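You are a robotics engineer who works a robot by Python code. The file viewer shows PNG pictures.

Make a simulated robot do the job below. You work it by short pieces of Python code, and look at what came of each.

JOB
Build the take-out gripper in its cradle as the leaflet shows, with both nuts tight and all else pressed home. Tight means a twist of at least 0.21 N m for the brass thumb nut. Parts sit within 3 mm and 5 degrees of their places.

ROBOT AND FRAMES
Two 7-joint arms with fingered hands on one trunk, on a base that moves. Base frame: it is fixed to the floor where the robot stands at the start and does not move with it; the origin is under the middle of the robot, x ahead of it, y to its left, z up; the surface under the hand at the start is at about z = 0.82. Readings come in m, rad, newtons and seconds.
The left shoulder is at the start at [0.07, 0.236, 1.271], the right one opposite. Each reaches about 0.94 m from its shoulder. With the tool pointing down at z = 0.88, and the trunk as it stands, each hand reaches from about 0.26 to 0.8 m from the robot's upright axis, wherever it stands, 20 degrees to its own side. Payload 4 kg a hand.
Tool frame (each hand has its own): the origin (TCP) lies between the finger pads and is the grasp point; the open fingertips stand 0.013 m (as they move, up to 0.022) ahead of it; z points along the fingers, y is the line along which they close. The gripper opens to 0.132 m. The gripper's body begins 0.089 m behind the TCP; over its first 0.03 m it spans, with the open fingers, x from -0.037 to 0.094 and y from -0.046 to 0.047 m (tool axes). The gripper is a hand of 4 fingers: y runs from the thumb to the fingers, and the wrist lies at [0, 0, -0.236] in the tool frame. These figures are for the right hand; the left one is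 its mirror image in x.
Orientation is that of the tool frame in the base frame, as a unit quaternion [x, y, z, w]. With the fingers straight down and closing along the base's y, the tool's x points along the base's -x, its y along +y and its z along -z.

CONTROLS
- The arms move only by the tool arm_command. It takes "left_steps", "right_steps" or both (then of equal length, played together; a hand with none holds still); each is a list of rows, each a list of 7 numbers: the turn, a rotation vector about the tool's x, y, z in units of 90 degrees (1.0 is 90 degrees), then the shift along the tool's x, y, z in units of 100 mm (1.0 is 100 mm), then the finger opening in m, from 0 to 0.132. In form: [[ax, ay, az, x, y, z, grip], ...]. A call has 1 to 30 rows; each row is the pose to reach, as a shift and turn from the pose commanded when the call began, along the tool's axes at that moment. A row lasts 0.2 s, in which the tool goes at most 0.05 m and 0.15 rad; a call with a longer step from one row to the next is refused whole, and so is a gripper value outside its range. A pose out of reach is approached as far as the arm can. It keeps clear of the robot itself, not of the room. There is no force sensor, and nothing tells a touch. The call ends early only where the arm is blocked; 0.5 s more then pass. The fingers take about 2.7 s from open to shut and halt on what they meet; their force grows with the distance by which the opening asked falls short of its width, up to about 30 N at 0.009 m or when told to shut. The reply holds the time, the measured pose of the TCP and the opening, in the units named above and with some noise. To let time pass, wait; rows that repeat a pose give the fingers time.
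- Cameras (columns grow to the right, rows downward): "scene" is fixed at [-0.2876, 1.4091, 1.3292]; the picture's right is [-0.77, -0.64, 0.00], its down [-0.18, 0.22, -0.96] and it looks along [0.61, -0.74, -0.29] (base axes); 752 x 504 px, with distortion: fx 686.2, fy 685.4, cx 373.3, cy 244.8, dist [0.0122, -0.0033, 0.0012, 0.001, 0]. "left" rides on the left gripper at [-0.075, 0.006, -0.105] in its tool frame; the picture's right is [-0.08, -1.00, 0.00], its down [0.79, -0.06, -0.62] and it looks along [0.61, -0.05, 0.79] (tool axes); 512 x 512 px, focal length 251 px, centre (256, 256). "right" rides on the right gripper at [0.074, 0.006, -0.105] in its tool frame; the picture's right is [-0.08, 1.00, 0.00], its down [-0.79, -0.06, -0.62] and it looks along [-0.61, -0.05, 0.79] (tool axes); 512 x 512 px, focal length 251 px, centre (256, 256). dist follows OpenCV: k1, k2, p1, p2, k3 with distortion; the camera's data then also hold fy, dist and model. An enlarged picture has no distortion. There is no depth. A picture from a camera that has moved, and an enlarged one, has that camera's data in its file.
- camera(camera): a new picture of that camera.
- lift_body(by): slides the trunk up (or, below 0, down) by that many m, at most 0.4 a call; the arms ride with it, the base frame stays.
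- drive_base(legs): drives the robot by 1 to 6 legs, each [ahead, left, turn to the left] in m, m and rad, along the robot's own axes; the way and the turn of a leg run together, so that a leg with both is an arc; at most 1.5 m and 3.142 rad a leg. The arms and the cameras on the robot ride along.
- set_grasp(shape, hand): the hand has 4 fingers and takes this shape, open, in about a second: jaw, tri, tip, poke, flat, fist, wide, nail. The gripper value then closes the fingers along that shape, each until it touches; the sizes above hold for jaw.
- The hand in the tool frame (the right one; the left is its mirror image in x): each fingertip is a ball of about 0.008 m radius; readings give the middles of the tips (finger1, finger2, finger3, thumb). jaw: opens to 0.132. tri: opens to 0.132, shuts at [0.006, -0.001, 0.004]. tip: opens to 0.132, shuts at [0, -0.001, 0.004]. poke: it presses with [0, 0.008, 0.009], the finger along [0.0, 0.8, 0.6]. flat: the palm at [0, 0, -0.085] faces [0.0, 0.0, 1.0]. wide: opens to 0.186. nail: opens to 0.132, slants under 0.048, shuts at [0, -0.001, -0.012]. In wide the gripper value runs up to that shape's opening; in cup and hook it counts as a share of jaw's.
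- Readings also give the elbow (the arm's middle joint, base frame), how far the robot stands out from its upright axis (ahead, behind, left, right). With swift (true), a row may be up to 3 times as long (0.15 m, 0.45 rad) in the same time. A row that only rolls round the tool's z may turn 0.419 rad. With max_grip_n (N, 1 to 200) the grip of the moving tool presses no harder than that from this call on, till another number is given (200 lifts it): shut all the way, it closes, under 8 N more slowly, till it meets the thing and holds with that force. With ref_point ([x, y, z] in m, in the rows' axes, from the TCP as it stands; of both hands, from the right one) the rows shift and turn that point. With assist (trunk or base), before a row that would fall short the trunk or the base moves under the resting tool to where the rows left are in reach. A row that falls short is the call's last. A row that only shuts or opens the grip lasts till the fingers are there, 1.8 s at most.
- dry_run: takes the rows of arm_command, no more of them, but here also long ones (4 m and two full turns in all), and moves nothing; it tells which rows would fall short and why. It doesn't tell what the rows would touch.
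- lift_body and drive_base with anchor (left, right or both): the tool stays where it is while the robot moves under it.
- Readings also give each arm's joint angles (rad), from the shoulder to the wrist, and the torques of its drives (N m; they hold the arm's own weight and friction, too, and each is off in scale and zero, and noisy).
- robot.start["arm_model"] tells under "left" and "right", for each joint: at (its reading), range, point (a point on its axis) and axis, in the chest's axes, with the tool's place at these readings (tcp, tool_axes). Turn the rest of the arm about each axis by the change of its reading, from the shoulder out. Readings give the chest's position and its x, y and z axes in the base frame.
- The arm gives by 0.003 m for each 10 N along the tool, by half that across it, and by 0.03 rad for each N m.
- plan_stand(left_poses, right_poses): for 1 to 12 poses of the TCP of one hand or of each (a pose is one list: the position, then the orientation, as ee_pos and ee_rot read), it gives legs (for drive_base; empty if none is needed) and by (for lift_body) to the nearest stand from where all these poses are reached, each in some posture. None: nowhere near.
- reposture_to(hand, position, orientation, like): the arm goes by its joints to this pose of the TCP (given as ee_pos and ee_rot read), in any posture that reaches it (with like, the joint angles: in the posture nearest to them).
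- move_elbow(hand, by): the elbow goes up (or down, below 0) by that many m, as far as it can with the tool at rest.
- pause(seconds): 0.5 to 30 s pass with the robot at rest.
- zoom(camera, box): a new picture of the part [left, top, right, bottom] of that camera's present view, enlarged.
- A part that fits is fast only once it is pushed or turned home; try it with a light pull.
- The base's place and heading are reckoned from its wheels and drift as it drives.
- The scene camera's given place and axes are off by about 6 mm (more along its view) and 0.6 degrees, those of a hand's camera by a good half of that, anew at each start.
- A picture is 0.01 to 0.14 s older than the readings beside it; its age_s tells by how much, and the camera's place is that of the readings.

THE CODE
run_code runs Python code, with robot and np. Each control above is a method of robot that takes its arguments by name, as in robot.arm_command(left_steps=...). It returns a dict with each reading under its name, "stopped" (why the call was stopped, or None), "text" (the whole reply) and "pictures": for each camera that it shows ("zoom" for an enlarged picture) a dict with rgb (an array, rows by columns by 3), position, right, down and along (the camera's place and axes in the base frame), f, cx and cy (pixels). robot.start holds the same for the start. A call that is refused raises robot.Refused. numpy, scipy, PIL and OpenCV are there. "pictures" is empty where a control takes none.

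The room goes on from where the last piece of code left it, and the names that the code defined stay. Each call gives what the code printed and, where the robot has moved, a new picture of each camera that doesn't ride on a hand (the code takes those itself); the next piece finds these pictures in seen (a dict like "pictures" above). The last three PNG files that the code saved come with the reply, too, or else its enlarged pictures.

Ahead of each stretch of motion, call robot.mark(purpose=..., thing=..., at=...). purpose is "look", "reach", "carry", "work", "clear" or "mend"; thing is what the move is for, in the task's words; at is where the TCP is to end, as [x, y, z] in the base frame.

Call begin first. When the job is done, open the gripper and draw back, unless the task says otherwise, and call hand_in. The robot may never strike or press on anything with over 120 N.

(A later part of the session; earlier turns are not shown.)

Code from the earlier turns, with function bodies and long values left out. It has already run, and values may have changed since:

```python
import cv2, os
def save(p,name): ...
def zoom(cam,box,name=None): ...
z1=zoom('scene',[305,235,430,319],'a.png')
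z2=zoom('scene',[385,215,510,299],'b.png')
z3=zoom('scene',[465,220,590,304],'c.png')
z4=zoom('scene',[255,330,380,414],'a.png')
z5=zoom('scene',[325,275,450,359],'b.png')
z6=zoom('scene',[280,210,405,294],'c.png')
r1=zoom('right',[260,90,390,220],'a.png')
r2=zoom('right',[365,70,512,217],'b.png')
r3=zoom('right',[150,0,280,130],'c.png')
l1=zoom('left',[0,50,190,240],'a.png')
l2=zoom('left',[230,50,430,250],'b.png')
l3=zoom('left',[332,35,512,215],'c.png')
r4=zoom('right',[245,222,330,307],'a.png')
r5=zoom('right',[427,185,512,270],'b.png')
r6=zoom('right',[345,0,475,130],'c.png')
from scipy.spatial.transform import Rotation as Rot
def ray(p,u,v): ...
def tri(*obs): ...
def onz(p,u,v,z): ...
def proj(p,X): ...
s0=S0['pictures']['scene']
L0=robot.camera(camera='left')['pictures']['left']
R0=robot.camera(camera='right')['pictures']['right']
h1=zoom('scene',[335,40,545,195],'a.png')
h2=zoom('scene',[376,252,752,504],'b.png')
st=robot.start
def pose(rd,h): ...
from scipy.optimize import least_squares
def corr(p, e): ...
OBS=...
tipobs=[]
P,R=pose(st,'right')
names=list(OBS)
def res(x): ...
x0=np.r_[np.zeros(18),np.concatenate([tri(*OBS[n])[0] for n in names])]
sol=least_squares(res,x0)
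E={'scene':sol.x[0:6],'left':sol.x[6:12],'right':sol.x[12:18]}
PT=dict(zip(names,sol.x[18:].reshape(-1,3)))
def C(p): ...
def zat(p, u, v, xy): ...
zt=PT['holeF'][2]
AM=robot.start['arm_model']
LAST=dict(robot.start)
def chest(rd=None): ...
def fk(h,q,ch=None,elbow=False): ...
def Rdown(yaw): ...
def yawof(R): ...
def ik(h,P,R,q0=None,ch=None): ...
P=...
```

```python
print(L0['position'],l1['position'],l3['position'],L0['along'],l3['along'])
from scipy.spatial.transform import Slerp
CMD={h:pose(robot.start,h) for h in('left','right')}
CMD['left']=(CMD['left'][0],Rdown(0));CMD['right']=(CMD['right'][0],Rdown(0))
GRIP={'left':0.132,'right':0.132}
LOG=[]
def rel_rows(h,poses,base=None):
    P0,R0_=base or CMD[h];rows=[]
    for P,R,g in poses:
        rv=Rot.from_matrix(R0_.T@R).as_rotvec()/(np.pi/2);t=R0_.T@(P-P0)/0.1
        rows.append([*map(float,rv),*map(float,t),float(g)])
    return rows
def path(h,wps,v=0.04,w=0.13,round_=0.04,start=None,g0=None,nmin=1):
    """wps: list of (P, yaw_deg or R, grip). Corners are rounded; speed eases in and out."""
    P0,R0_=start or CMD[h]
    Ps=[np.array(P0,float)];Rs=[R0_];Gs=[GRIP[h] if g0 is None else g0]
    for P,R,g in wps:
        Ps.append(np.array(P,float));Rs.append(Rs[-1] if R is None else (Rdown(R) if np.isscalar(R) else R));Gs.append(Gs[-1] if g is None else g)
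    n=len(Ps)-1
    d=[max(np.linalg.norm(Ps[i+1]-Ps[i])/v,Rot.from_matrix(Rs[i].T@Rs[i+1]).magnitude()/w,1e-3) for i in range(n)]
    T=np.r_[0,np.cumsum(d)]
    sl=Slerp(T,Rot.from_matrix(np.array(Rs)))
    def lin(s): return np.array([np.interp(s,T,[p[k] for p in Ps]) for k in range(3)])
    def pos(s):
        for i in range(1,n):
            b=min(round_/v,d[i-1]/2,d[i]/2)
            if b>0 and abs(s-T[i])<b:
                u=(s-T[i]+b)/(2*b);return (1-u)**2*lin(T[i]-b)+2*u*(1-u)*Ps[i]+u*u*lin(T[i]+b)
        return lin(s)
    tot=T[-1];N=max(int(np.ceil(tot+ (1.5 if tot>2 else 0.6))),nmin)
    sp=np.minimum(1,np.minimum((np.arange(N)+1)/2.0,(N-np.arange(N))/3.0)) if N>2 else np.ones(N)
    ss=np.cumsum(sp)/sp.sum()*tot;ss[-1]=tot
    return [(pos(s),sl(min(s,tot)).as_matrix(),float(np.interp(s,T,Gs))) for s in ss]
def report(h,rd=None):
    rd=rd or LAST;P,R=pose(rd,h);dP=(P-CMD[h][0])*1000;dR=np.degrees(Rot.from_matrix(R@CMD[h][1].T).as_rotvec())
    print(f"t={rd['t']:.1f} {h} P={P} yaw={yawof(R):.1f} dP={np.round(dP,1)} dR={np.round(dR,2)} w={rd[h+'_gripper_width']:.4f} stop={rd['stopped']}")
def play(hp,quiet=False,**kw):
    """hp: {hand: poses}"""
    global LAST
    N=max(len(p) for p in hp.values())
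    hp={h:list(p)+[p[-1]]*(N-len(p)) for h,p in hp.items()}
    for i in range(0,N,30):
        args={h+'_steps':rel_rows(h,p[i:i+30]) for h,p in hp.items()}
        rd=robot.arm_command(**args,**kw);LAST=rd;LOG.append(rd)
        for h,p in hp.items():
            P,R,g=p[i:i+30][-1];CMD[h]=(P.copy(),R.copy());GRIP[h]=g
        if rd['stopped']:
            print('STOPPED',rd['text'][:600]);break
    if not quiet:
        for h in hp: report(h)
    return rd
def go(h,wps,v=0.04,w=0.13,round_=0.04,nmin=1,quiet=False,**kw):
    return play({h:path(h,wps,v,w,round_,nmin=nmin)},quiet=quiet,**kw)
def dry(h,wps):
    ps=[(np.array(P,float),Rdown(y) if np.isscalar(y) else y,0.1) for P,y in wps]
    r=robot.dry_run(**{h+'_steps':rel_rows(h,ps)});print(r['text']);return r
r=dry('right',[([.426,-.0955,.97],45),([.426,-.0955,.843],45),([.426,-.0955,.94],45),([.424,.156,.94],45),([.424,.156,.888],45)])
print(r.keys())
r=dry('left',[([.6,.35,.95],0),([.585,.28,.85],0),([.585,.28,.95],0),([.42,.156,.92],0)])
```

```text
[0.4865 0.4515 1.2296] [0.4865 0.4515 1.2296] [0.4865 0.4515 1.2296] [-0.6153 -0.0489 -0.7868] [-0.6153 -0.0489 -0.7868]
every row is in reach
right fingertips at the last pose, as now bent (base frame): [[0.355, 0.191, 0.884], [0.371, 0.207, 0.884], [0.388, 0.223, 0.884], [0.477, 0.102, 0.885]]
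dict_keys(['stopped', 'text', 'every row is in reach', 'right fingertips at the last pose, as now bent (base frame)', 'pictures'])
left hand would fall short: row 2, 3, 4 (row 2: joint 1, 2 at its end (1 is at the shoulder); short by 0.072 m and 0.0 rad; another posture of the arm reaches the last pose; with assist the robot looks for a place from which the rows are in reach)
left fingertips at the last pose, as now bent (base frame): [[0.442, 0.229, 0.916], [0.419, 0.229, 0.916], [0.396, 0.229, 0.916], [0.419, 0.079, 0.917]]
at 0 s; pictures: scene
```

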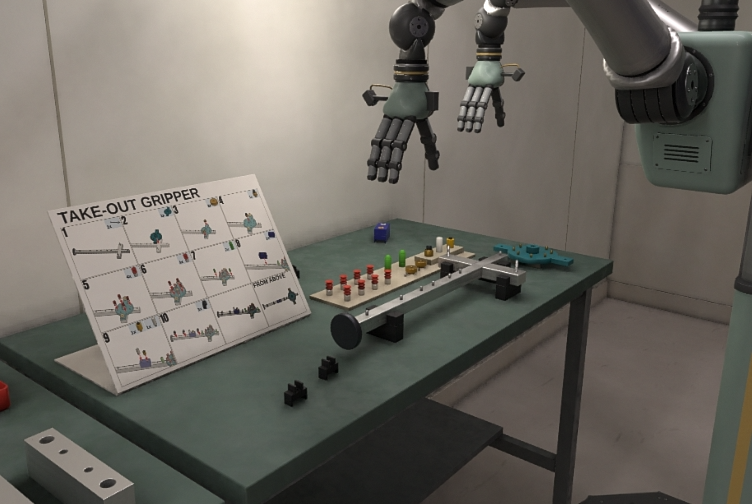

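```python
PICS=[]
def snap(cam,name=None):
    p=robot.camera(camera=cam)['pictures'][cam];p['cam']=cam;p['t']=LAST['t'];p['rd']=LAST
    if name: save(p,name)
    PICS.append(p);return p
def zoom(cam,box,name=None):
    p=robot.zoom(camera=cam,box=list(map(float,box)))['pictures']['zoom'];p['cam']=cam;p['t']=LAST['t'];p['rd']=LAST
    if name: save(p,name)
    return p
robot.mark(purpose='reach',thing='teal plate',at=[.426,-.0955,.839])
go('right',[([.426,-.0955,.97],45,0.132)])
A=snap('right','a.png')
print(A['position'],LAST['robot x, y, heading'],LAST['chest position'],LAST['right_joint angles'])
```

```text
t=2.6 right P=[ 0.4264 -0.0971  0.9707] yaw=44.9 dP=[ 0.4 -1.6  0.7] dR=[-0.15  0.06 -0.08] w=0.1317 stop=None
[ 0.3693 -0.145   1.0757] [-0.0025, -0.0048, 0.001] [0.0031, 0.0021, 1.2718] [2.04, 0.417, -2.082, 2.131, -1.089, 0.204, 0.869]
at 3 s; pictures: scene, a.png
```

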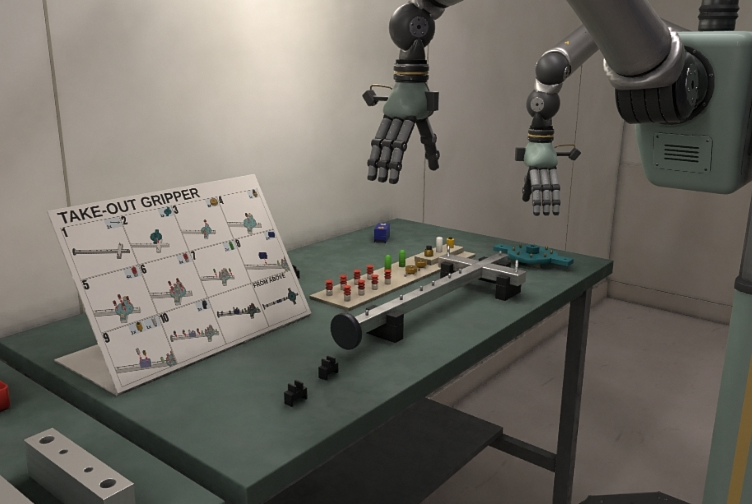

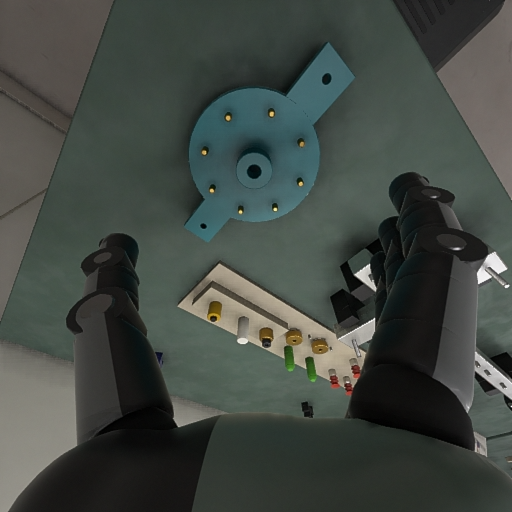

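```python
def look(cam,X,half=43,name=None,full=None):
    full=full or FULL[cam]
    u,v=proj(C(full),X)
    W,H=(752,504) if cam=='scene' else (512,512)
    hx=half*(W/H if cam=='scene' else 1);hy=half
    u=np.clip(u,hx,W-hx);v=np.clip(v,hy,H-hy)
    return zoom(cam,[u-hx,v-hy,u+hx,v+hy],name)
FULL={'scene':s0,'left':L0,'right':A}
def circ(X,r,a0=0,a1=360,n=72,R=None):
    a=np.radians(np.linspace(a0,a1,n));d=np.c_[r*np.cos(a),r*np.sin(a),0*a]
    if R is not None: d=d@R.T
    return np.asarray(X)+d
def projs(p,Xs):
    d=np.asarray(Xs)-p['position'];z=d@p['along']
    return np.c_[p['cx']+p['f']*(d@p['right'])/z,p['cy']+p['f']*(d@p['down'])/z]
def draw(p,curves=(),pts=(),gain=1.0,ticks=True):
    im=np.clip(255*(p['rgb']/255.)**(1/gain),0,255).astype(np.uint8).copy();q=C(p)
    cols=[(255,0,255),(0,255,255),(255,255,0),(0,255,0),(255,128,0)]
    for i,c in enumerate(curves):
        uv=projs(q,c);cv2.polylines(im,[np.round((uv-0.5)*16).astype(np.int32)],False,cols[i%5],1,cv2.LINE_AA,4)
    for X in pts:
        u,v=proj(q,X) if len(X)==3 else X
        cv2.drawMarker(im,(int(round(u-.5)),int(round(v-.5))),(255,0,0),cv2.MARKER_CROSS,7,1)
    return im
def mont(ims,name,cols=2):
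    ims=[i['rgb'] if isinstance(i,dict) else i for i in ims]
    H=max(i.shape[0] for i in ims);W=max(i.shape[1] for i in ims);rows=-(-len(ims)//cols)
    M=np.zeros((rows*H,cols*W,3),np.uint8)
    for k,i in enumerate(ims): M[(k//cols)*H:(k//cols)*H+i.shape[0],(k%cols)*W:(k%cols)*W+i.shape[1]]=i
    save(M,name)
A1=look('right',PT['hub']+[0,0,-.01],80);A2=look('right',[.3402,-.0934,.8443]);A3=look('right',PT['holeF']);A4=look('right',PT['studN']);A5=look('right',PT['studF']);A6=look('right',PT['fit'],75)
mont([draw(A1,[circ(PT['hub'],.016),circ([.426,-.0955,.8443],.06)]),draw(A2,[circ([.3402,-.0934,.8443],.0035)]),draw(A3,[circ(PT['holeF'],.0035)]),draw(A4,[circ(PT['studN'],.003)]),draw(A5,[circ(PT['studF'],.003)]),draw(A6,pts=[PT[n] for n in('fit','white','yellow','nutA','nutB','green1','green2')])],'a.png',3)
```

```text
at 3 s; pictures: a.png
```

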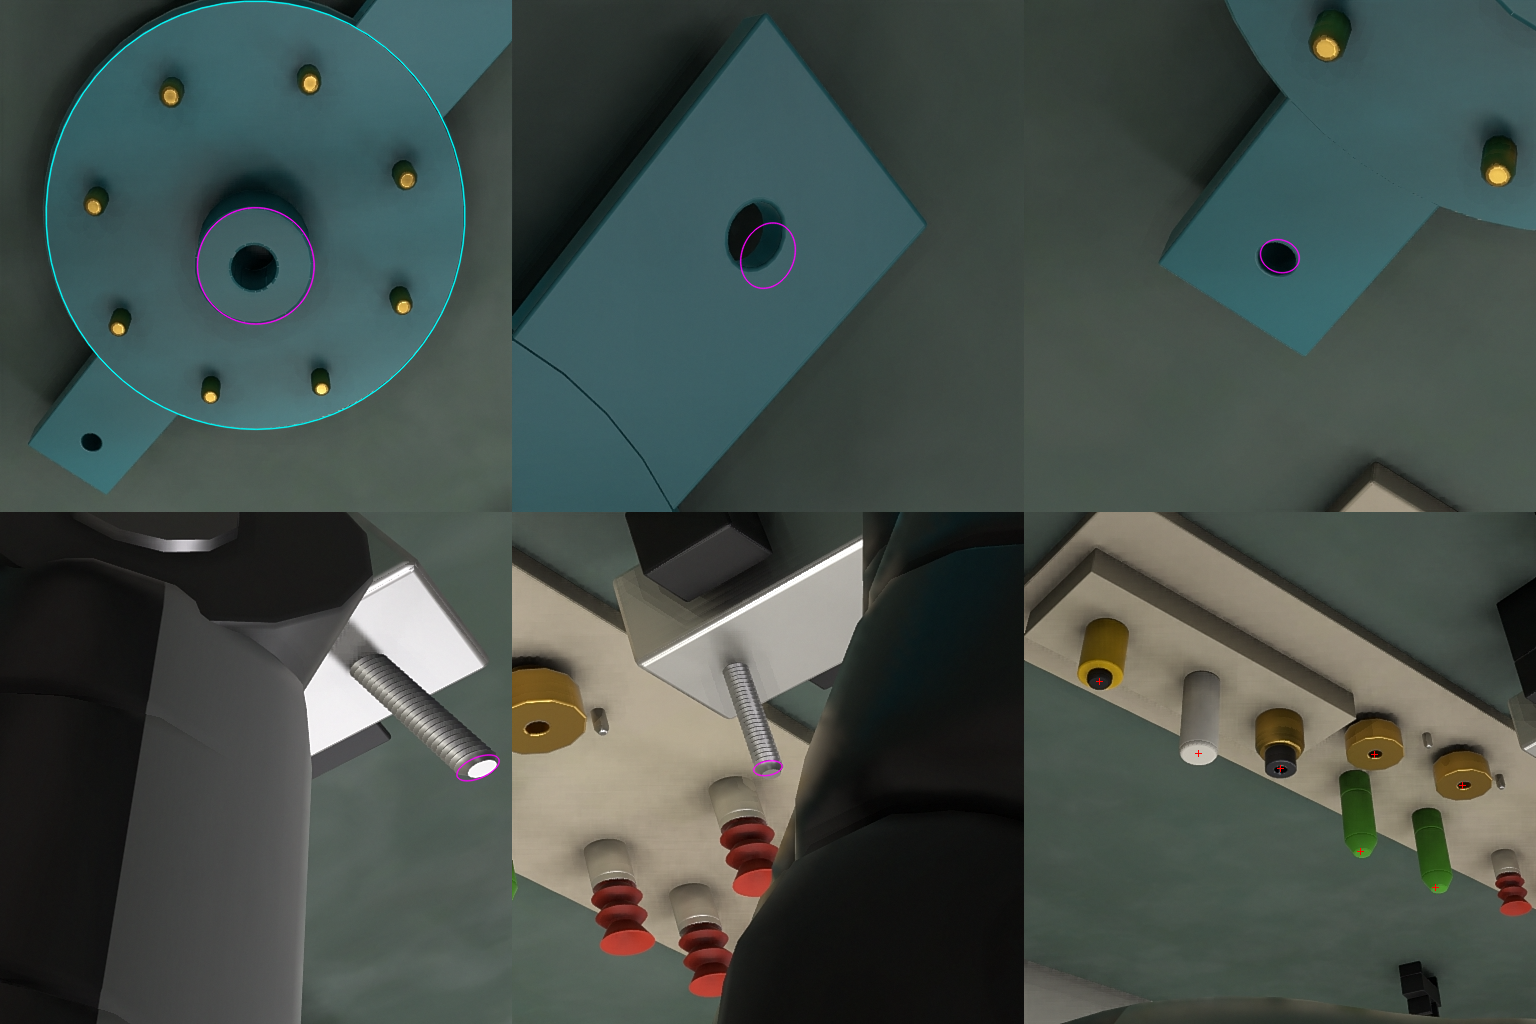

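```python
from scipy.sparse import lil_matrix
def add(n,p,u,v): OBS.setdefault(n,[]).append((p,u,v))
for p in (z1,z2,z3,z4,z5,z6,h1,h2,s0,l1,l2,l3,L0,r1,r2,r3,r4,r5,r6,R0): p['t']=0.0
add('hub',A1,255,267);add('holeN',A2,756-512,236);add('holeN',z3,599,233);add('holeF',A3,1278-1024,258);add('studN',A4,482,768-512);add('studF',A5,769-512,772-512)
for n,(u,v) in dict(yellow=(1100,681),white=(1198,754),fit=(1281,769),nutA=(1375,754),nutB=(1464,786),green1=(1363,853),green2=(1438,889)).items(): add(n,A6,u-1024,v-512)
for n,a,b,c in(('pp0',(294,163),(341,193),(322,388)),('pp7',(333,145),(233,204),(210,397)),('pp1',(320,187),(411,80),(403,307)),('pp6',(414,143),(138,110),(119,329))):
    add(n,z3,*a);add(n,r3,*b);add(n,A1,*c)
for n,a,c in(('pp2',(398,202),(407,180)),('pp3',(481,201),(310,83)),('pp4',(518,182),(171,96)),('pp5',(489,158),(94,207))):
    add(n,z3,*a);add(n,A1,*c)
SAMEZ=[['pin%d'%i for i in range(1,7)],['studF','studN'],['nutA','nutB'],['green1','green2'],['cupa','cupb'],['blkw','blky'],['holeF','holeN'],['pp%d'%i for i in range(8)]]
DIST=[]
NU={}
def C(p):
    q=corr(p,E[p['cam']])
    k=(p['cam'],p.get('t'))
    return corr(q,NU[k]) if k in NU else q
def BA(verbose=True):
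    global E,PT,NU
    names=[n for n in OBS if len(OBS[n])>1]
    keys=sorted({(p['cam'],p['t']) for n in names for p,_,_ in OBS[n] if p['cam']!='scene'})
    cams=['scene','left','right'];o1=18;o2=o1+6*len(keys)
    pics={id(p):p for n in names for p,_,_ in OBS[n]}
    def unpack(x): return dict(zip(cams,x[:18].reshape(3,6))),dict(zip(keys,x[o1:o2].reshape(-1,6))),dict(zip(names,x[o2:].reshape(-1,3)))
    def res(x,show=False):
        E_,N_,D=unpack(x);r=[];Q={}
        for i,p in pics.items():
            q=corr(p,E_[p['cam']]);k=(p['cam'],p['t']);Q[i]=corr(q,N_[k]) if k in N_ else q
        for n in names:
            for p,u,v in OBS[n]:
                e=proj(Q[id(p)],D[n])-[u,v];r+=list(e/1.3)
                if show and np.linalg.norm(e)>3: print('  big',n,p['cam'],p['t'],e)
        q=corr(h1,E_['scene'])
        for Xi,p,uv in tipobs: r+=list((proj(q,Xi)-uv)/6)
        r+=list(E_['scene']/[.008,.008,.008,.005,.005,.01])
        for h in('left','right'): r+=list(E_[h]/[.004,.004,.004,.0025,.0025,.004])
        for k in keys: r+=list(N_[k]/[.001,.001,.001,.0003,.0003,.0003])
        for g in SAMEZ:
            g=[n for n in g if n in D]
            for n in g[1:]: r.append((D[n][2]-D[g[0]][2])/.0002)
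        for a,b,d in DIST: r.append((np.linalg.norm(D[a]-D[b])-d)/.0001)
        return np.array(r)
    x0=np.r_[np.concatenate([E[c] for c in cams]),np.concatenate([NU.get(k,np.zeros(6)) for k in keys]),np.concatenate([PT[n] if n in PT else tri(*[(C(p),u,v) for p,u,v in OBS[n]])[0] for n in names])]
    s=least_squares(res,x0,loss='soft_l1',f_scale=2,x_scale=1e-3,max_nfev=15)
    E,NU,D=unpack(s.x);PT.update(D);res(s.x,True)
    if verbose:
        print('cost',s.cost,len(s.fun));print(s.x[:18].reshape(3,6))
        for k in keys[-4:]: print(k,NU[k])
BA()
for n in('studF','studN','holeF','holeN','hub','pp0','pp4','nutA','nutB','fit'): print(n,PT[n])
print(np.linalg.norm(PT['studF']-PT['studN']),np.linalg.norm(PT['holeF']-PT['holeN']))
c=(PT['holeF']+PT['holeN'])/2
off=pose(LAST,'right')[0]-CMD['right'][0]
go('right',[([c[0],c[1]+.001,.88],45,0.132)])
B=FULL['right']=snap('right','a.png')
```

```text
big holeF right 0.0 [-2.637   2.8057]
  big hub right 0.0 [-3.6651  0.7635]
  big holeN right 2.6 [ 0.6293 11.3018]
  big pp0 scene 0.0 [4.0596 4.3644]
  big pp0 right 0.0 [  8.6507 -13.5072]
  big pp0 right 2.6 [-92.4912   7.6577]
  big pp7 scene 0.0 [-16.6102   8.0281]
  big pp7 right 0.0 [45.7886 -1.3772]
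  big pp7 right 2.6 [-47.5572 -36.7525]
  big pp1 scene 0.0 [6.3684 2.7471]
  big pp1 right 0.0 [  0.5596 -13.4087]
  big pp1 right 2.6 [-70.0399  75.851 ]
  big pp6 scene 0.0 [-6.5295  3.4457]
  big pp6 right 0.0 [18.2545 -0.4425]
  big pp6 right 2.6 [  -2.0871 -106.5292]
  big pp2 scene 0.0 [53.6312  0.0076]
  big pp2 right 2.6 [-0.5246 48.8157]
  big pp3 scene 0.0 [ 33.5432 -18.7497]
  big pp3 right 2.6 [-0.1491  9.7748]
  big pp4 scene 0.0 [-26.6598 -23.7618]
  big pp5 scene 0.0 [-49.8062 -13.8164]
  big pp5 right 2.6 [  0.6476 -42.049 ]
cost 1342.6743818720277 228
[[ 0.0096  0.0119  0.0006  0.0023 -0.0012 -0.0038]
 [ 0.0001  0.0005  0.0006  0.0022  0.0018 -0.0026]
 [ 0.0003  0.002   0.0026  0.0019  0.0005 -0.004 ]]
('left', 0.0) [-0.  0.  0.  0.  0. -0.]
('right', 0.0) [ 0.0008 -0.0003  0.001   0.0001 -0.0003 -0.0002]
('right', 2.6) [-0.0006 -0.0001 -0.0002 -0.      0.0003  0.0002]
studF [0.5102 0.1555 0.903 ]
studN [0.3389 0.1577 0.903 ]
holeF [ 0.5103 -0.0954  0.8444]
holeN [ 0.3402 -0.0946  0.8444]
hub [ 0.425  -0.0949  0.8605]
pp0 [ 0.4632 -0.0737  0.8532]
pp4 [ 0.4077 -0.1376  0.8531]
nutA [0.5978 0.1353 0.8437]
nutB [0.5877 0.1874 0.8437]
fit [0.6096 0.0851 0.8659]
0.1712454322801865 0.17014197864643768
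t=3.9 right P=[ 0.4245 -0.0959  0.8783] yaw=44.9 dP=[-0.8 -1.9 -1.7] dR=[-0.15  0.06 -0.08] w=0.1317 stop=None
at 4 s; pictures: scene, a.png
```

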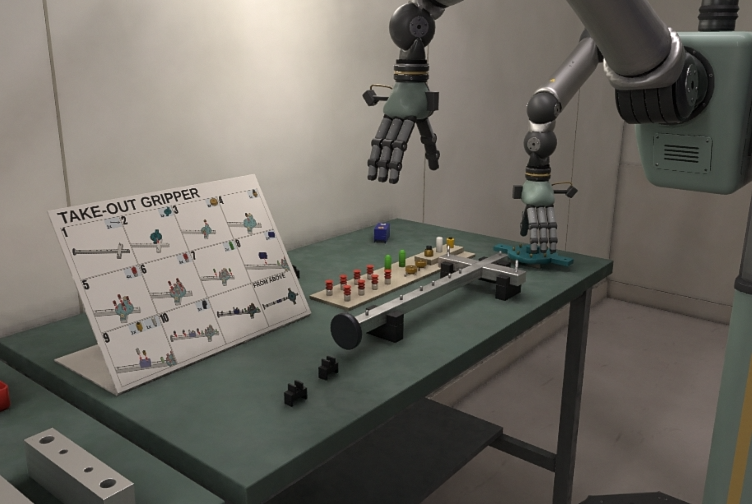

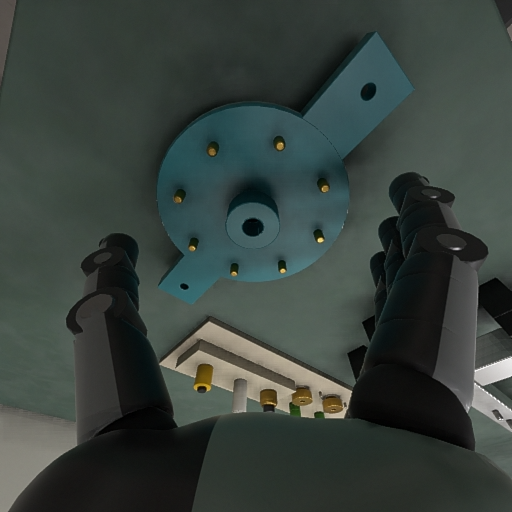

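```python
for n,c in dict(pp0=(210,397),pp7=(119,329),pp1=(322,388),pp2=(403,307),pp3=(407,180),pp4=(310,83),pp5=(171,96),pp6=(94,207)).items():
    OBS[n][-1]=(A1,*c);PT.pop(n)
from scipy.ndimage import map_coordinates,gaussian_filter
def edges(p,curve,search=8,sig=1.0,sign=0,closed=False):
    """strongest colour edge along the normal of a projected curve; returns px points, strength"""
    uv=projs(C(p),curve);t=np.gradient(uv,axis=0);t/=np.linalg.norm(t,axis=1)[:,None];n=np.c_[t[:,1],-t[:,0]]
    if 'sm' not in p: p['sm']=gaussian_filter(np.sqrt(p['rgb'].astype(np.float32)/255),(sig,sig,0))
    s=np.arange(-search,search+.01,.25);pts=uv[:,None]+s[None,:,None]*n[:,None]
    I=np.stack([map_coordinates(p['sm'][...,k],[pts[...,1]-.5,pts[...,0]-.5],order=1,mode='nearest') for k in range(3)],-1)
    d=(I[:,4:]-I[:,:-4])
    g=np.linalg.norm(d,axis=-1) if sign==0 else np.maximum(0,sign*d.sum(-1))
    k=g.argmax(1);so=s[2:-2][k];out=uv+so[:,None]*n
    H,W=p['rgb'].shape[:2];ok=(out[:,0]>2)&(out[:,0]<W-2)&(out[:,1]>2)&(out[:,1]<H-2)
    return out[ok],g.max(1)[ok]
def back(p,uv,z):
    q=C(p);d=q['along']+np.outer((uv[:,0]-q['cx'])/q['f'],q['right'])+np.outer((uv[:,1]-q['cy'])/q['f'],q['down'])
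    return q['position']+d*((z-q['position'][2])/d[:,2])[:,None]
def fitcirc(p,X,r,search=10,a0=0,a1=355,fixr=False,it=2):
    X=np.array(X,float)
    for k in range(it):
        uv,g=edges(p,circ(X,r,a0,a1),search if k==0 else max(3,search/3));Y=back(p,uv,X[2])[:,:2];w=np.sqrt(np.minimum(g/np.median(g),1.5))
        f=lambda x:(np.linalg.norm(Y-x[:2],axis=1)-(r if fixr else x[2]))*w*1000
        s=least_squares(f,[X[0],X[1],r],loss='cauchy',f_scale=.1,x_scale=1e-3);X[:2]=s.x[:2]
        if not fixr: r=s.x[2]
    return X,r,float(np.median(np.abs(s.fun)))
OBS['holeN']=[o for o in OBS['holeN'] if o[0] is not A2];OBS['holeF']=[o for o in OBS['holeF'] if o[0]['cam']=='scene'];OBS['hub']=[o for o in OBS['hub'] if o[0]['cam']=='scene']
B1=look('right',PT['hub']+[0,0,-.008],100);B2=look('right',PT['holeN']);B3=look('right',PT['holeF']);B4=look('right',PT['hub'])
ims=[]
for n,p,r in(('holeN',A2,.0037),('holeN',B2,.0037),('holeF',r3,.0037),('holeF',A3,.0037),('holeF',B3,.0037),('hub',A1,.016),('hub',B4,.016)):
    X,rr,e=fitcirc(p,PT[n],r,14 if n!='hub' else 7);print(n,p['t'],X,round(rr*1000,2),round(e,3));add(n,p,*proj(C(p),X));ims.append(cv2.resize(draw(p,[circ(X,rr)],gain=1.5),(384,384),interpolation=cv2.INTER_AREA))
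def blob(p,X,rad=14,thr=None):
    u,v=proj(C(p),X);im=p['rgb'].astype(float);g=gaussian_filter(im[...,0]+im[...,1]*.5,1.0)
    yy,xx=np.mgrid[:g.shape[0],:g.shape[1]];m=(xx+.5-u)**2+(yy+.5-v)**2<rad**2
    t=g[m].max()*.8;w=m&(g>t)
    return xx[w].mean()+.5,yy[w].mean()+.5
BA(False)
for i in range(8): add('pp%d'%i,B1,*blob(B1,PT['pp%d'%i]))
ims.append(cv2.resize(draw(B1,pts=[OBS['pp%d'%i][-1][1:] for i in range(8)]),(384,384),interpolation=cv2.INTER_AREA))
mont(ims,'a.png',4)
BA()
for n in('studF','studN','holeF','holeN','hub','pp0','pp4','nutA','nutB','fit'): print(n,PT[n])
print(np.linalg.norm(PT['studF']-PT['studN']),np.linalg.norm(PT['holeF']-PT['holeN']))
```

```text
holeN 2.6 [ 0.3394 -0.0956  0.8444] 3.61 0.073
holeN 3.9 [ 0.3395 -0.0944  0.8444] 3.47 0.117
holeF 0.0 [ 0.5101 -0.0942  0.8444] 3.48 0.049
holeF 2.6 [ 0.511  -0.0954  0.8444] 3.48 0.039
holeF 3.9 [ 0.5091 -0.0959  0.8444] 3.46 0.051
hub 2.6 [ 0.4254 -0.0955  0.8605] 15.56 0.076
hub 3.9 [ 0.4242 -0.0955  0.8605] 15.78 0.066
  big green2 right 0.0 [2.3966 2.3781]
  big holeN right 2.6 [0.7595 4.3456]
  big green2 right 0.0 [2.2612 2.2704]
  big holeN right 2.6 [-0.2279  8.4437]
cost 41.82786481283844 254
[[ 0.008   0.0112 -0.0004  0.0026 -0.0022 -0.0094]
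 [-0.     -0.0004  0.0004  0.0014  0.002  -0.0025]
 [ 0.0013  0.0039 -0.0002  0.0013  0.0006 -0.0037]]
('left', 0.0) [-0. -0.  0.  0.  0. -0.]
('right', 0.0) [-0.      0.0003 -0.     -0.      0.0001 -0.    ]
('right', 2.6) [ 0.     -0.0003  0.0016  0.0004 -0.0001  0.0004]
('right', 3.9) [ 0.0001  0.0002 -0.0015 -0.0003  0.0001 -0.0004]
studF [0.5098 0.1556 0.9019]
studN [0.3383 0.158  0.9019]
holeF [ 0.5109 -0.0955  0.8431]
holeN [ 0.3396 -0.0951  0.8431]
hub [ 0.4252 -0.0956  0.8594]
pp0 [ 0.467  -0.0779  0.852 ]
pp4 [ 0.383  -0.1133  0.852 ]
nutA [0.5977 0.1358 0.8421]
nutB [0.5875 0.1881 0.8422]
fit [0.6098 0.0855 0.8644]
0.17153708142327934 0.17124305017930105
at 4 s; pictures: a.png
```

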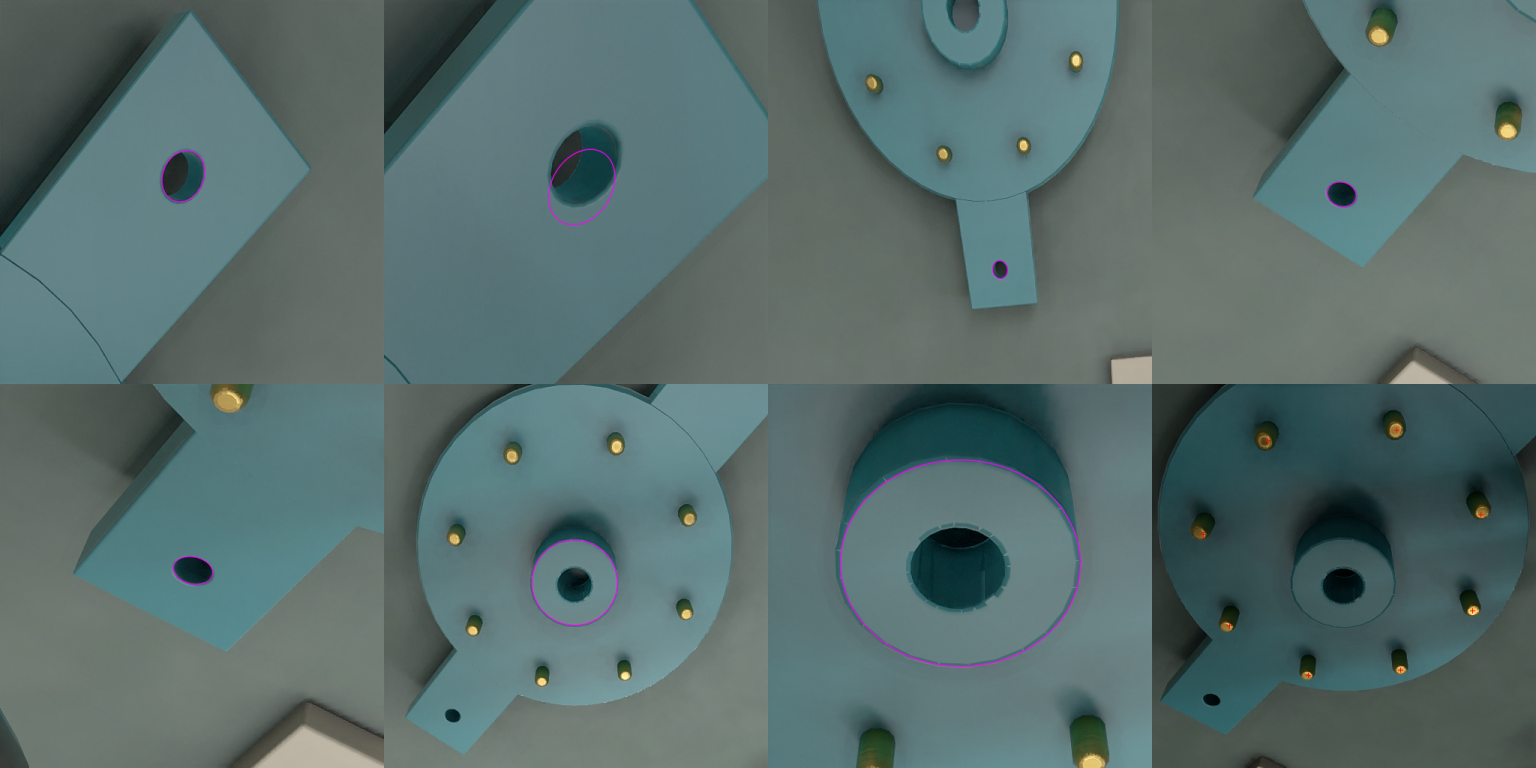

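```python
OBS['holeN']=[o for o in OBS['holeN'] if o[0] is not B2]
X,rr,e=fitcirc(B2,back(B2,np.array([[269.,217.]]),PT['holeN'][2])[0],.0037,7);print(X,rr,e);add('holeN',B2,*proj(C(B2),X))
BA()
for n in('studF','studN','holeF','holeN','hub'): print(n,PT[n])
print(np.linalg.norm(PT['studF']-PT['studN']),np.linalg.norm(PT['holeF']-PT['holeN']))
def rebase(h,d): CMD[h]=(CMD[h][0]+np.array(d)/1000,CMD[h][1])
rebase('right',[-.2,-1.75,-.5])
c=(PT['holeF']+PT['holeN'])/2
go('right',[([c[0],c[1],c[2]+.004],45,0.132)],v=.02)
print(LAST['right_joint torques'])
def grip(h,g,**kw):
    return play({h:[(CMD[h][0],CMD[h][1],g)]},**kw)
grip('right',0.10)
print(LAST['right_fingertips'],LAST['right_joint torques'])
G=FULL['right']=snap('right','a.png')
look('scene',PT['hub'],42,'b.png');
```

```text
[ 0.3383 -0.0963  0.8431] 0.0037428980289082635 0.03143290015775541
  big green2 right 0.0 [2.3616 2.1577]
cost 27.888914042324327 254
[[ 0.0082  0.0119 -0.0019  0.0022 -0.0021 -0.0061]
 [ 0.0001  0.0007 -0.0002  0.0024  0.002  -0.0028]
 [ 0.0013  0.0031  0.0005  0.0005  0.0007 -0.0032]]
('left', 0.0) [ 0.  0. -0.  0.  0. -0.]
('right', 0.0) [ 0.      0.0004 -0.0003 -0.      0.     -0.    ]
('right', 2.6) [ 0.0004  0.0001  0.0008  0.0003 -0.0002  0.    ]
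('right', 3.9) [-0.0003 -0.0004 -0.0005 -0.0003  0.0002 -0.    ]
studF [0.5101 0.1544 0.9021]
studN [0.339  0.1566 0.9021]
holeF [ 0.511  -0.0963  0.8437]
holeN [ 0.3396 -0.0966  0.8436]
hub [ 0.4256 -0.0963  0.8603]
0.17120120224068322 0.17133689985941783
t=4.8 right P=[ 0.4255 -0.0966  0.8496] yaw=44.9 dP=[ 0.2 -0.1  2. ] dR=[-0.15  0.06 -0.08] w=0.1317 stop=None
[17.1, -1.63, 6.67, 0.78, 0.38, -0.09, 0.11]
t=6.1 right P=[ 0.4276 -0.0963  0.8513] yaw=45.0 dP=[2.3 0.2 3.7] dR=[-0.27 -0.24  0.03] w=0.1151 stop=None
[[0.0233, 0.0606, 0.0068], [0.0, 0.0653, 0.0062], [-0.0234, 0.0611, 0.0077], [-0.0001, -0.0663, 0.005]] [16.17, -2.21, 6.3, 1.56, 0.22, 0.35, 0.21]
at 6 s; pictures: scene, a.png, b.png
```

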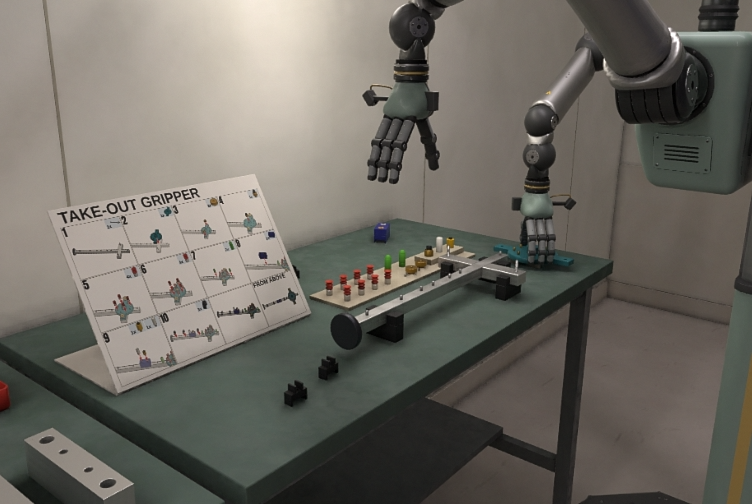

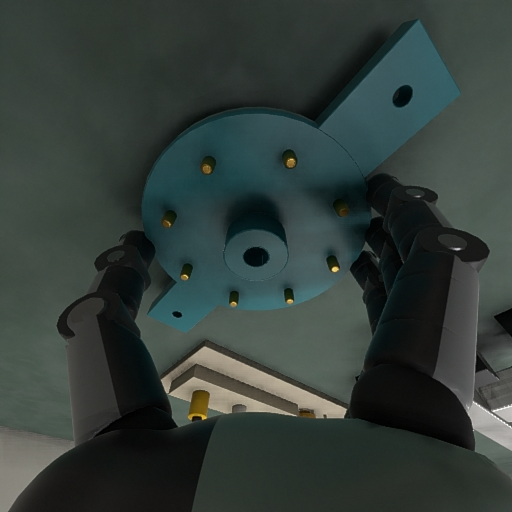

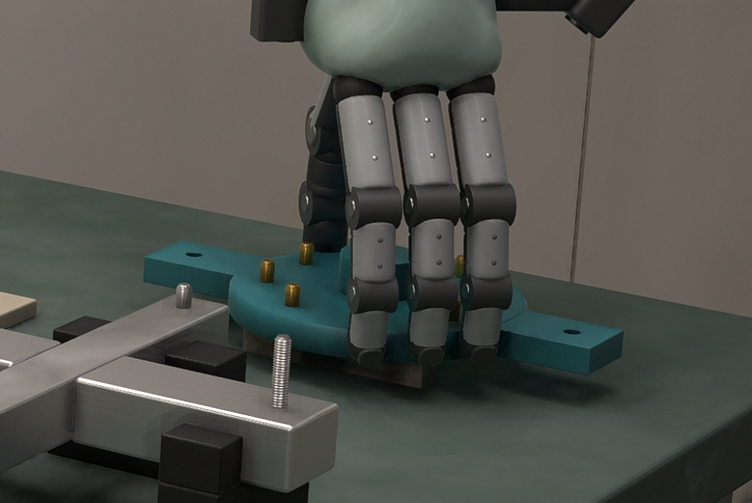

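```python
tg=(PT['studF']+PT['studN'])/2
robot.mark(purpose='carry',thing='teal plate',at=[tg[0],tg[1],.897])
P0=CMD['right'][0]
go('right',[(P0+[0,0,.015],45,None)],v=.008)
print(LAST['right_fingertips'],LAST['right_joint torques'])
G2=FULL['right']=snap('right','a.png')
look('scene',PT['hub'],42,'b.png');
```

```text
t=7.3 right P=[ 0.4256 -0.0966  0.8642] yaw=44.9 dP=[ 0.3 -0.1  1.6] dR=[-0.04  0.11 -0.08] w=0.0932 stop=None
[[0.0231, 0.0578, 0.0049], [-0.0004, 0.0562, 0.0056], [-0.0225, 0.056, 0.0058], [0.0, -0.0606, 0.0033]] [18.0, -2.71, 6.7, 0.78, 0.24, -0.04, 0.19]
at 7 s; pictures: scene, a.png, b.png
```

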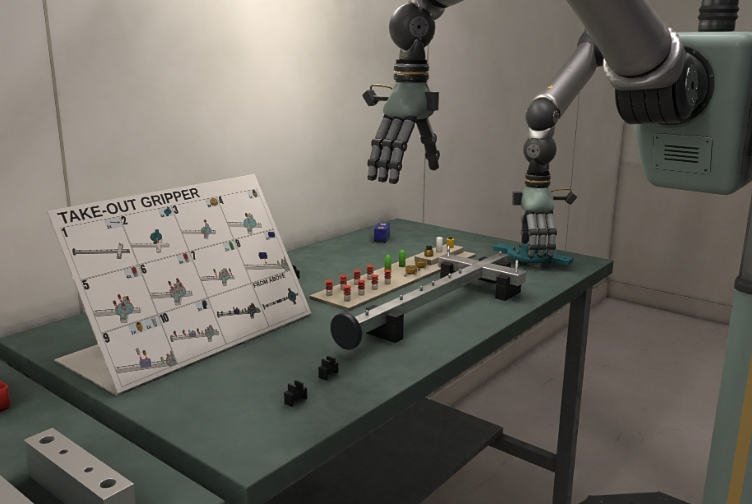

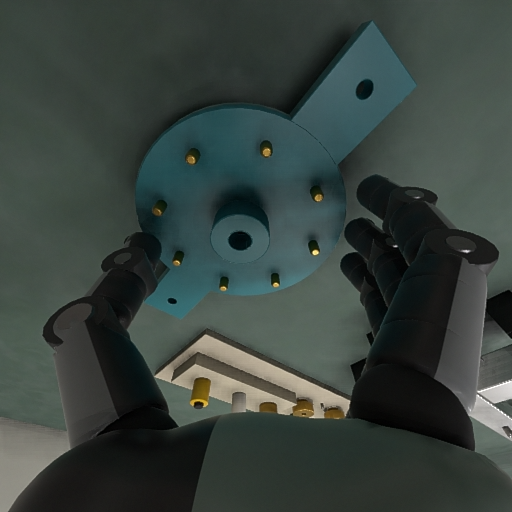

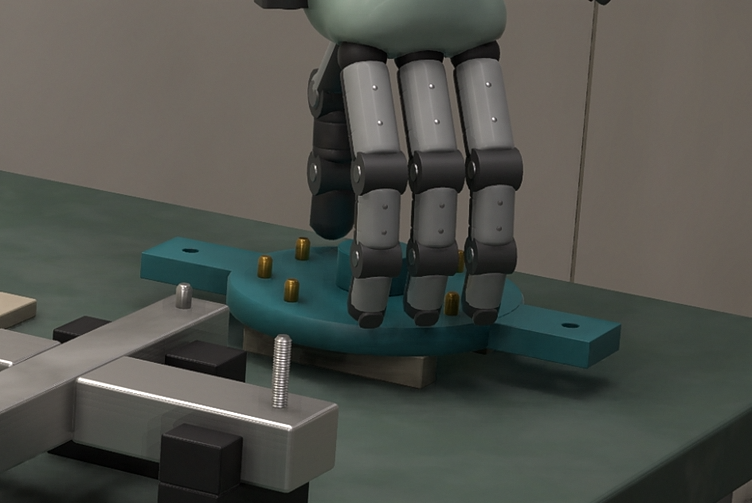

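```python
G=FULL['right']
zt=PT['holeF'][2]
hn=back(G,np.array([[365.,89.]]),zt)[0];hf=back(G,np.array([[172.,301.]]),zt)[0];hb=back(G,np.array([[240.,240.]]),PT['hub'][2])[0]
print(hn,hf,hb)
ims=[];R_=[]
for X,r in((hn,.0037),(hf,.0036),(hb,.0158)):
    p=look('right',X);X,rr,e=fitcirc(p,X,r,8);print(X,rr,e);R_.append(X);ims.append(cv2.resize(draw(p,[circ(X,rr)],gain=1.5),(300,300),interpolation=cv2.INTER_AREA))
mont(ims,'a.png',3)
print(np.linalg.norm(R_[0]-R_[1]),(R_[0]+R_[1])/2,np.degrees(np.arctan2(*(R_[1]-R_[0])[1::-1])))
p=look('scene',PT['hub'],42)
print('stand',onz(C(p),428,388,.82),onz(C(p),243,352,.82))
print(tri((C(p),190,251),(C(G),*proj(C(G),R_[1]))),tri((C(p),570,325),(C(G),*proj(C(G),R_[0]))))
for rd in LOG: print(rd['t'],rd['right_ee_pos'],fk('right',rd['right_joint angles'],chest(robot.start))[0],rd['chest position'])
```

```text
[ 0.3443 -0.1034  0.8437] [ 0.516  -0.1003  0.8437] [ 0.4303 -0.1022  0.8603]
[ 0.3445 -0.1031  0.8437] 0.0037226802221269526 0.039947325216840496
[ 0.516  -0.1002  0.8437] 0.0034770234781517045 0.05634061458253069
[ 0.4306 -0.1019  0.8603] 0.01601494853605345 0.06717502536610725
0.17152075795085697 [ 0.4303 -0.1017  0.8437] 0.9588768972066152
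stand [ 0.3818 -0.0592  0.82  ] [ 0.4618 -0.054   0.82  ]
(array([ 0.5143, -0.1006,  0.8439]), [1.0, 1.0]) (array([ 0.3439, -0.1033,  0.8436]), [0.6, 0.6])
2.6 [0.4264, -0.0971, 0.9707] [ 0.4221 -0.0973  0.9729] [0.0031, 0.0021, 1.2718]
3.9 [0.4245, -0.0959, 0.8783] [ 0.4213 -0.0969  0.8822] [0.0032, 0.002, 1.2712]
4.8 [0.4255, -0.0966, 0.8496] [ 0.4225 -0.0975  0.852 ] [0.0033, 0.0021, 1.2712]
6.1 [0.4276, -0.0963, 0.8513] [ 0.4223 -0.0962  0.8531] [0.0032, 0.0022, 1.2712]
7.3 [0.4256, -0.0966, 0.8642] [ 0.4224 -0.0963  0.8678] [0.0033, 0.0019, 1.2703]
at 7 s; pictures: a.png
```

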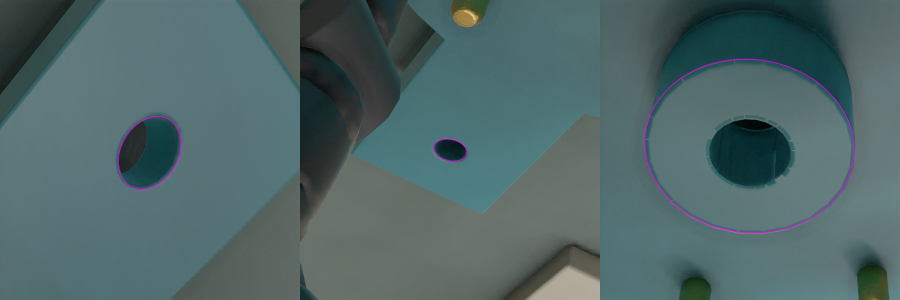

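```python
c=(R_[0]+R_[1])/2
rebase('right',[0,0,1.5])
robot.mark(purpose='mend',thing='teal plate',at=[c[0],c[1],.8435])
P0=CMD['right'][0];R41=Rdown(42)
c2=c+R41[:,1]*0.0005
ps=path('right',[([c2[0],c2[1],.862],42,0.132)],nmin=4);ps=[(P,R,0.132) for P,R,g in ps]
ps+=path('right',[([c2[0],c2[1],.8435],42,0.132)],v=.01,start=ps[-1][:2],g0=.132)
play({'right':ps})
print(LAST['right_fingertips'])
grip('right',0.10)
print(LAST['right_fingertips'],LAST['right_joint torques'])
G=FULL['right']=snap('right','a.png')
look('scene',PT['hub'],42,'b.png');
```

```text
t=9.2 right P=[ 0.4309 -0.1012  0.8435] yaw=42.2 dP=[0.9 0.1 0. ] dR=[-0.15  0.07  0.2 ] w=0.1318 stop=None
[[0.023, 0.0734, 0.0052], [0.0002, 0.0743, 0.0049], [-0.0233, 0.074, 0.0053], [0.0004, -0.0759, 0.0043]]
t=10.6 right P=[ 0.4302 -0.1014  0.8433] yaw=42.2 dP=[ 0.2 -0.1 -0.2] dR=[-0.26  0.02  0.2 ] w=0.1137 stop=None
[[0.0229, 0.061, 0.0068], [0.0005, 0.0651, 0.0064], [-0.0237, 0.0608, 0.0066], [0.0004, -0.0657, 0.0049]] [16.42, -3.27, 7.06, 1.2, 0.62, 0.12, 0.1]
at 11 s; pictures: scene, a.png, b.png
```

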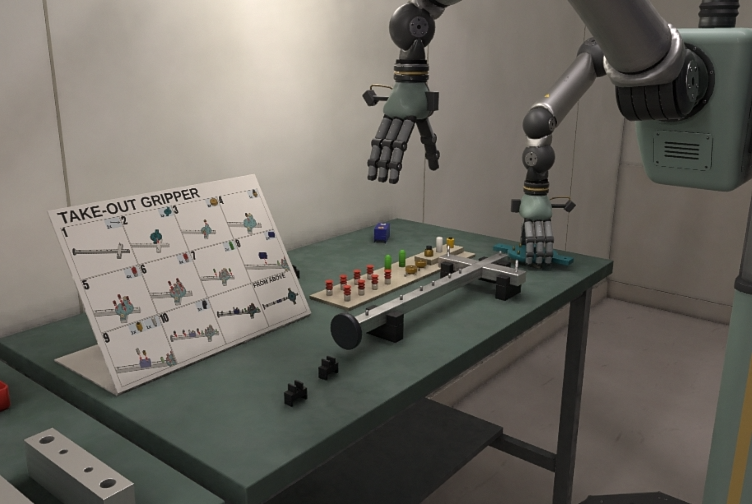

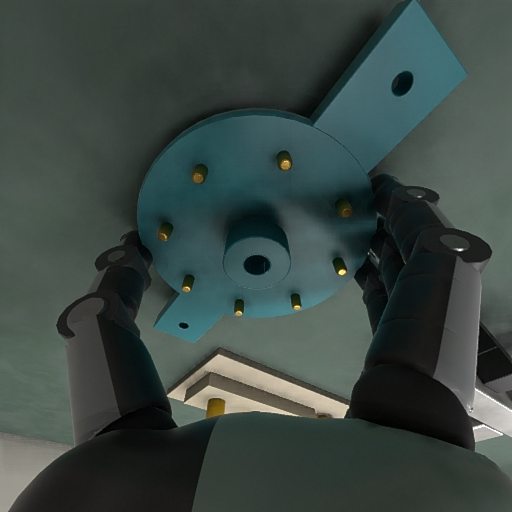

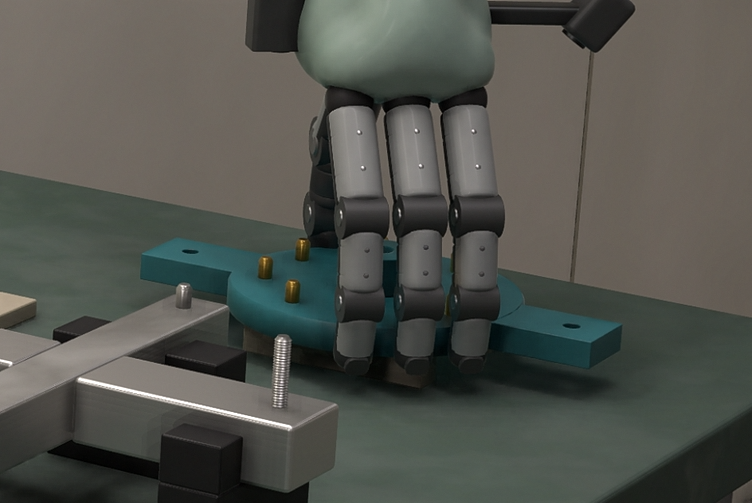

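```python
robot.mark(purpose='carry',thing='teal plate',at=[tg[0],tg[1],.889])
P0=CMD['right'][0]
go('right',[(P0+[0,0,.02],42,None)],v=.01)
print(LAST['right_fingertips'],LAST['right_joint torques'],LAST['chest position'])
ft=np.array(LAST['right_fingertips'])
if ft[1,1]-ft[3,1]>0.127:
    go('right',[([P0[0],P0[1]+.01,.93],42,None),([tg[0],tg[1]-.05,.932],40.5,None)],v=.03)
    print(LAST['right_fingertips'],LAST['right_joint torques'],LAST['chest position'])
G2=FULL['right']=snap('right','a.png')
look('scene',tg+[0,-.02,0],46,'b.png');
```

```text
t=11.6 right P=[ 0.4303 -0.1024  0.8632] yaw=42.2 dP=[ 0.3 -1.1 -0.3] dR=[-0.15  0.07  0.2 ] w=0.1123 stop=None
[[0.0229, 0.061, 0.0068], [-0.0006, 0.0652, 0.005], [-0.0234, 0.0607, 0.0059], [0.0004, -0.0657, 0.0049]] [18.8, -3.42, 7.91, 0.39, 0.07, 0.06, 0.23] [0.0044, 0.0018, 1.2755]
t=14.2 right P=[0.4242 0.107  0.9332] yaw=40.5 dP=[-0.4  1.5  1.2] dR=[-0.25  0.03 -0.  ] w=0.1115 stop=None
[[0.023, 0.0621, 0.0064], [-0.0006, 0.0652, 0.005], [-0.0239, 0.0612, 0.006], [0.0004, -0.0657, 0.0049]] [18.62, 1.35, 9.32, -0.81, 0.32, -0.07, 0.2] [0.0029, 0.0032, 1.2752]
at 14 s; pictures: scene, a.png, b.png
```

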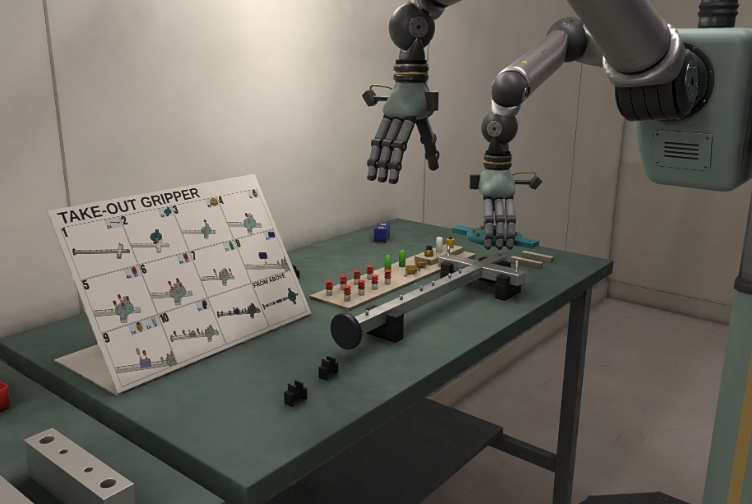

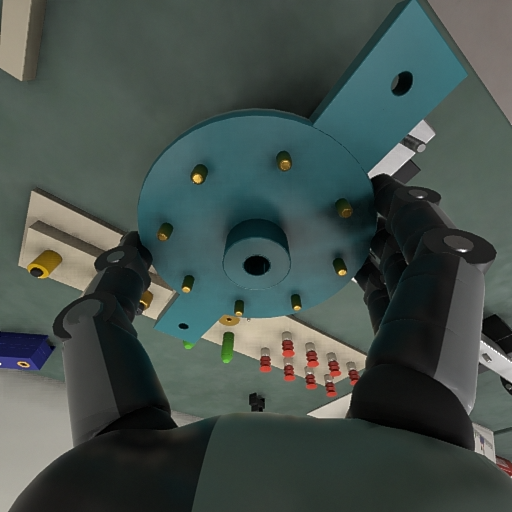

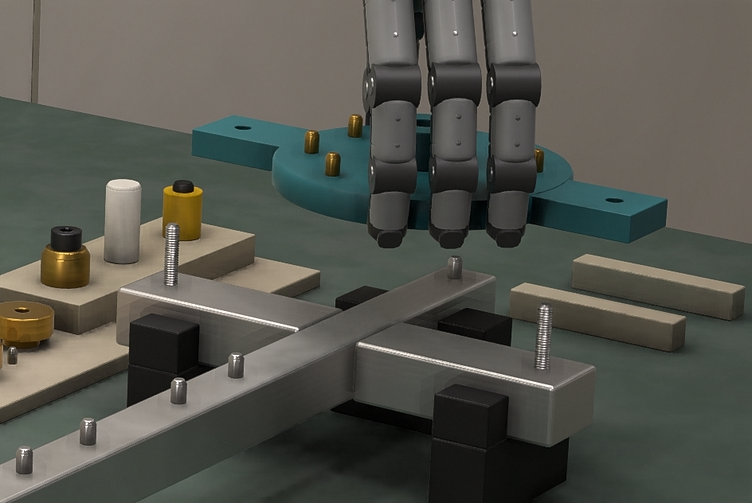

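```python
G=FULL['right']
Ps=look('scene',tg+[0,-.02,0],46)
zt=PT['holeF'][2]+.089
hn=back(G,np.array([[402.,83.]]),zt)[0];hf=back(G,np.array([[183.,325.]]),zt)[0];hb=back(G,np.array([[257.,265.]]),zt+.0165)[0]
ims=[];HH=[]
for X,r in((hn,.0037),(hf,.0036),(hb,.0158)):
    p=look('right',X);X,rr,e=fitcirc(p,X,r,8);print(X,rr,e);HH.append((p,X));ims.append(draw(p,[circ(X,rr)],gain=1.5))
S1=look('right',PT['studN']);ims.append(draw(S1,[circ(PT['studN'],.003)]))
mont(ims,'a.png',2)
Q1=look('right',[.61,.355,.85],60);Q2=look('right',PT['green2']+[0,-.02,0],43)
mont([draw(Q1,pts=[PT['cupa'],PT['cupb']]),draw(Q2,pts=[PT['green2'],PT['nutB']])],'b.png')
```

```text
[0.3374 0.1085 0.9327] 0.003536594439650003 0.02379872471910676
[0.5119 0.1083 0.9327] 0.0035087400494392463 0.049260350893685134
[0.4251 0.1085 0.9492] 0.016400177989534644 0.07275299951144211
at 14 s; pictures: a.png, b.png
```

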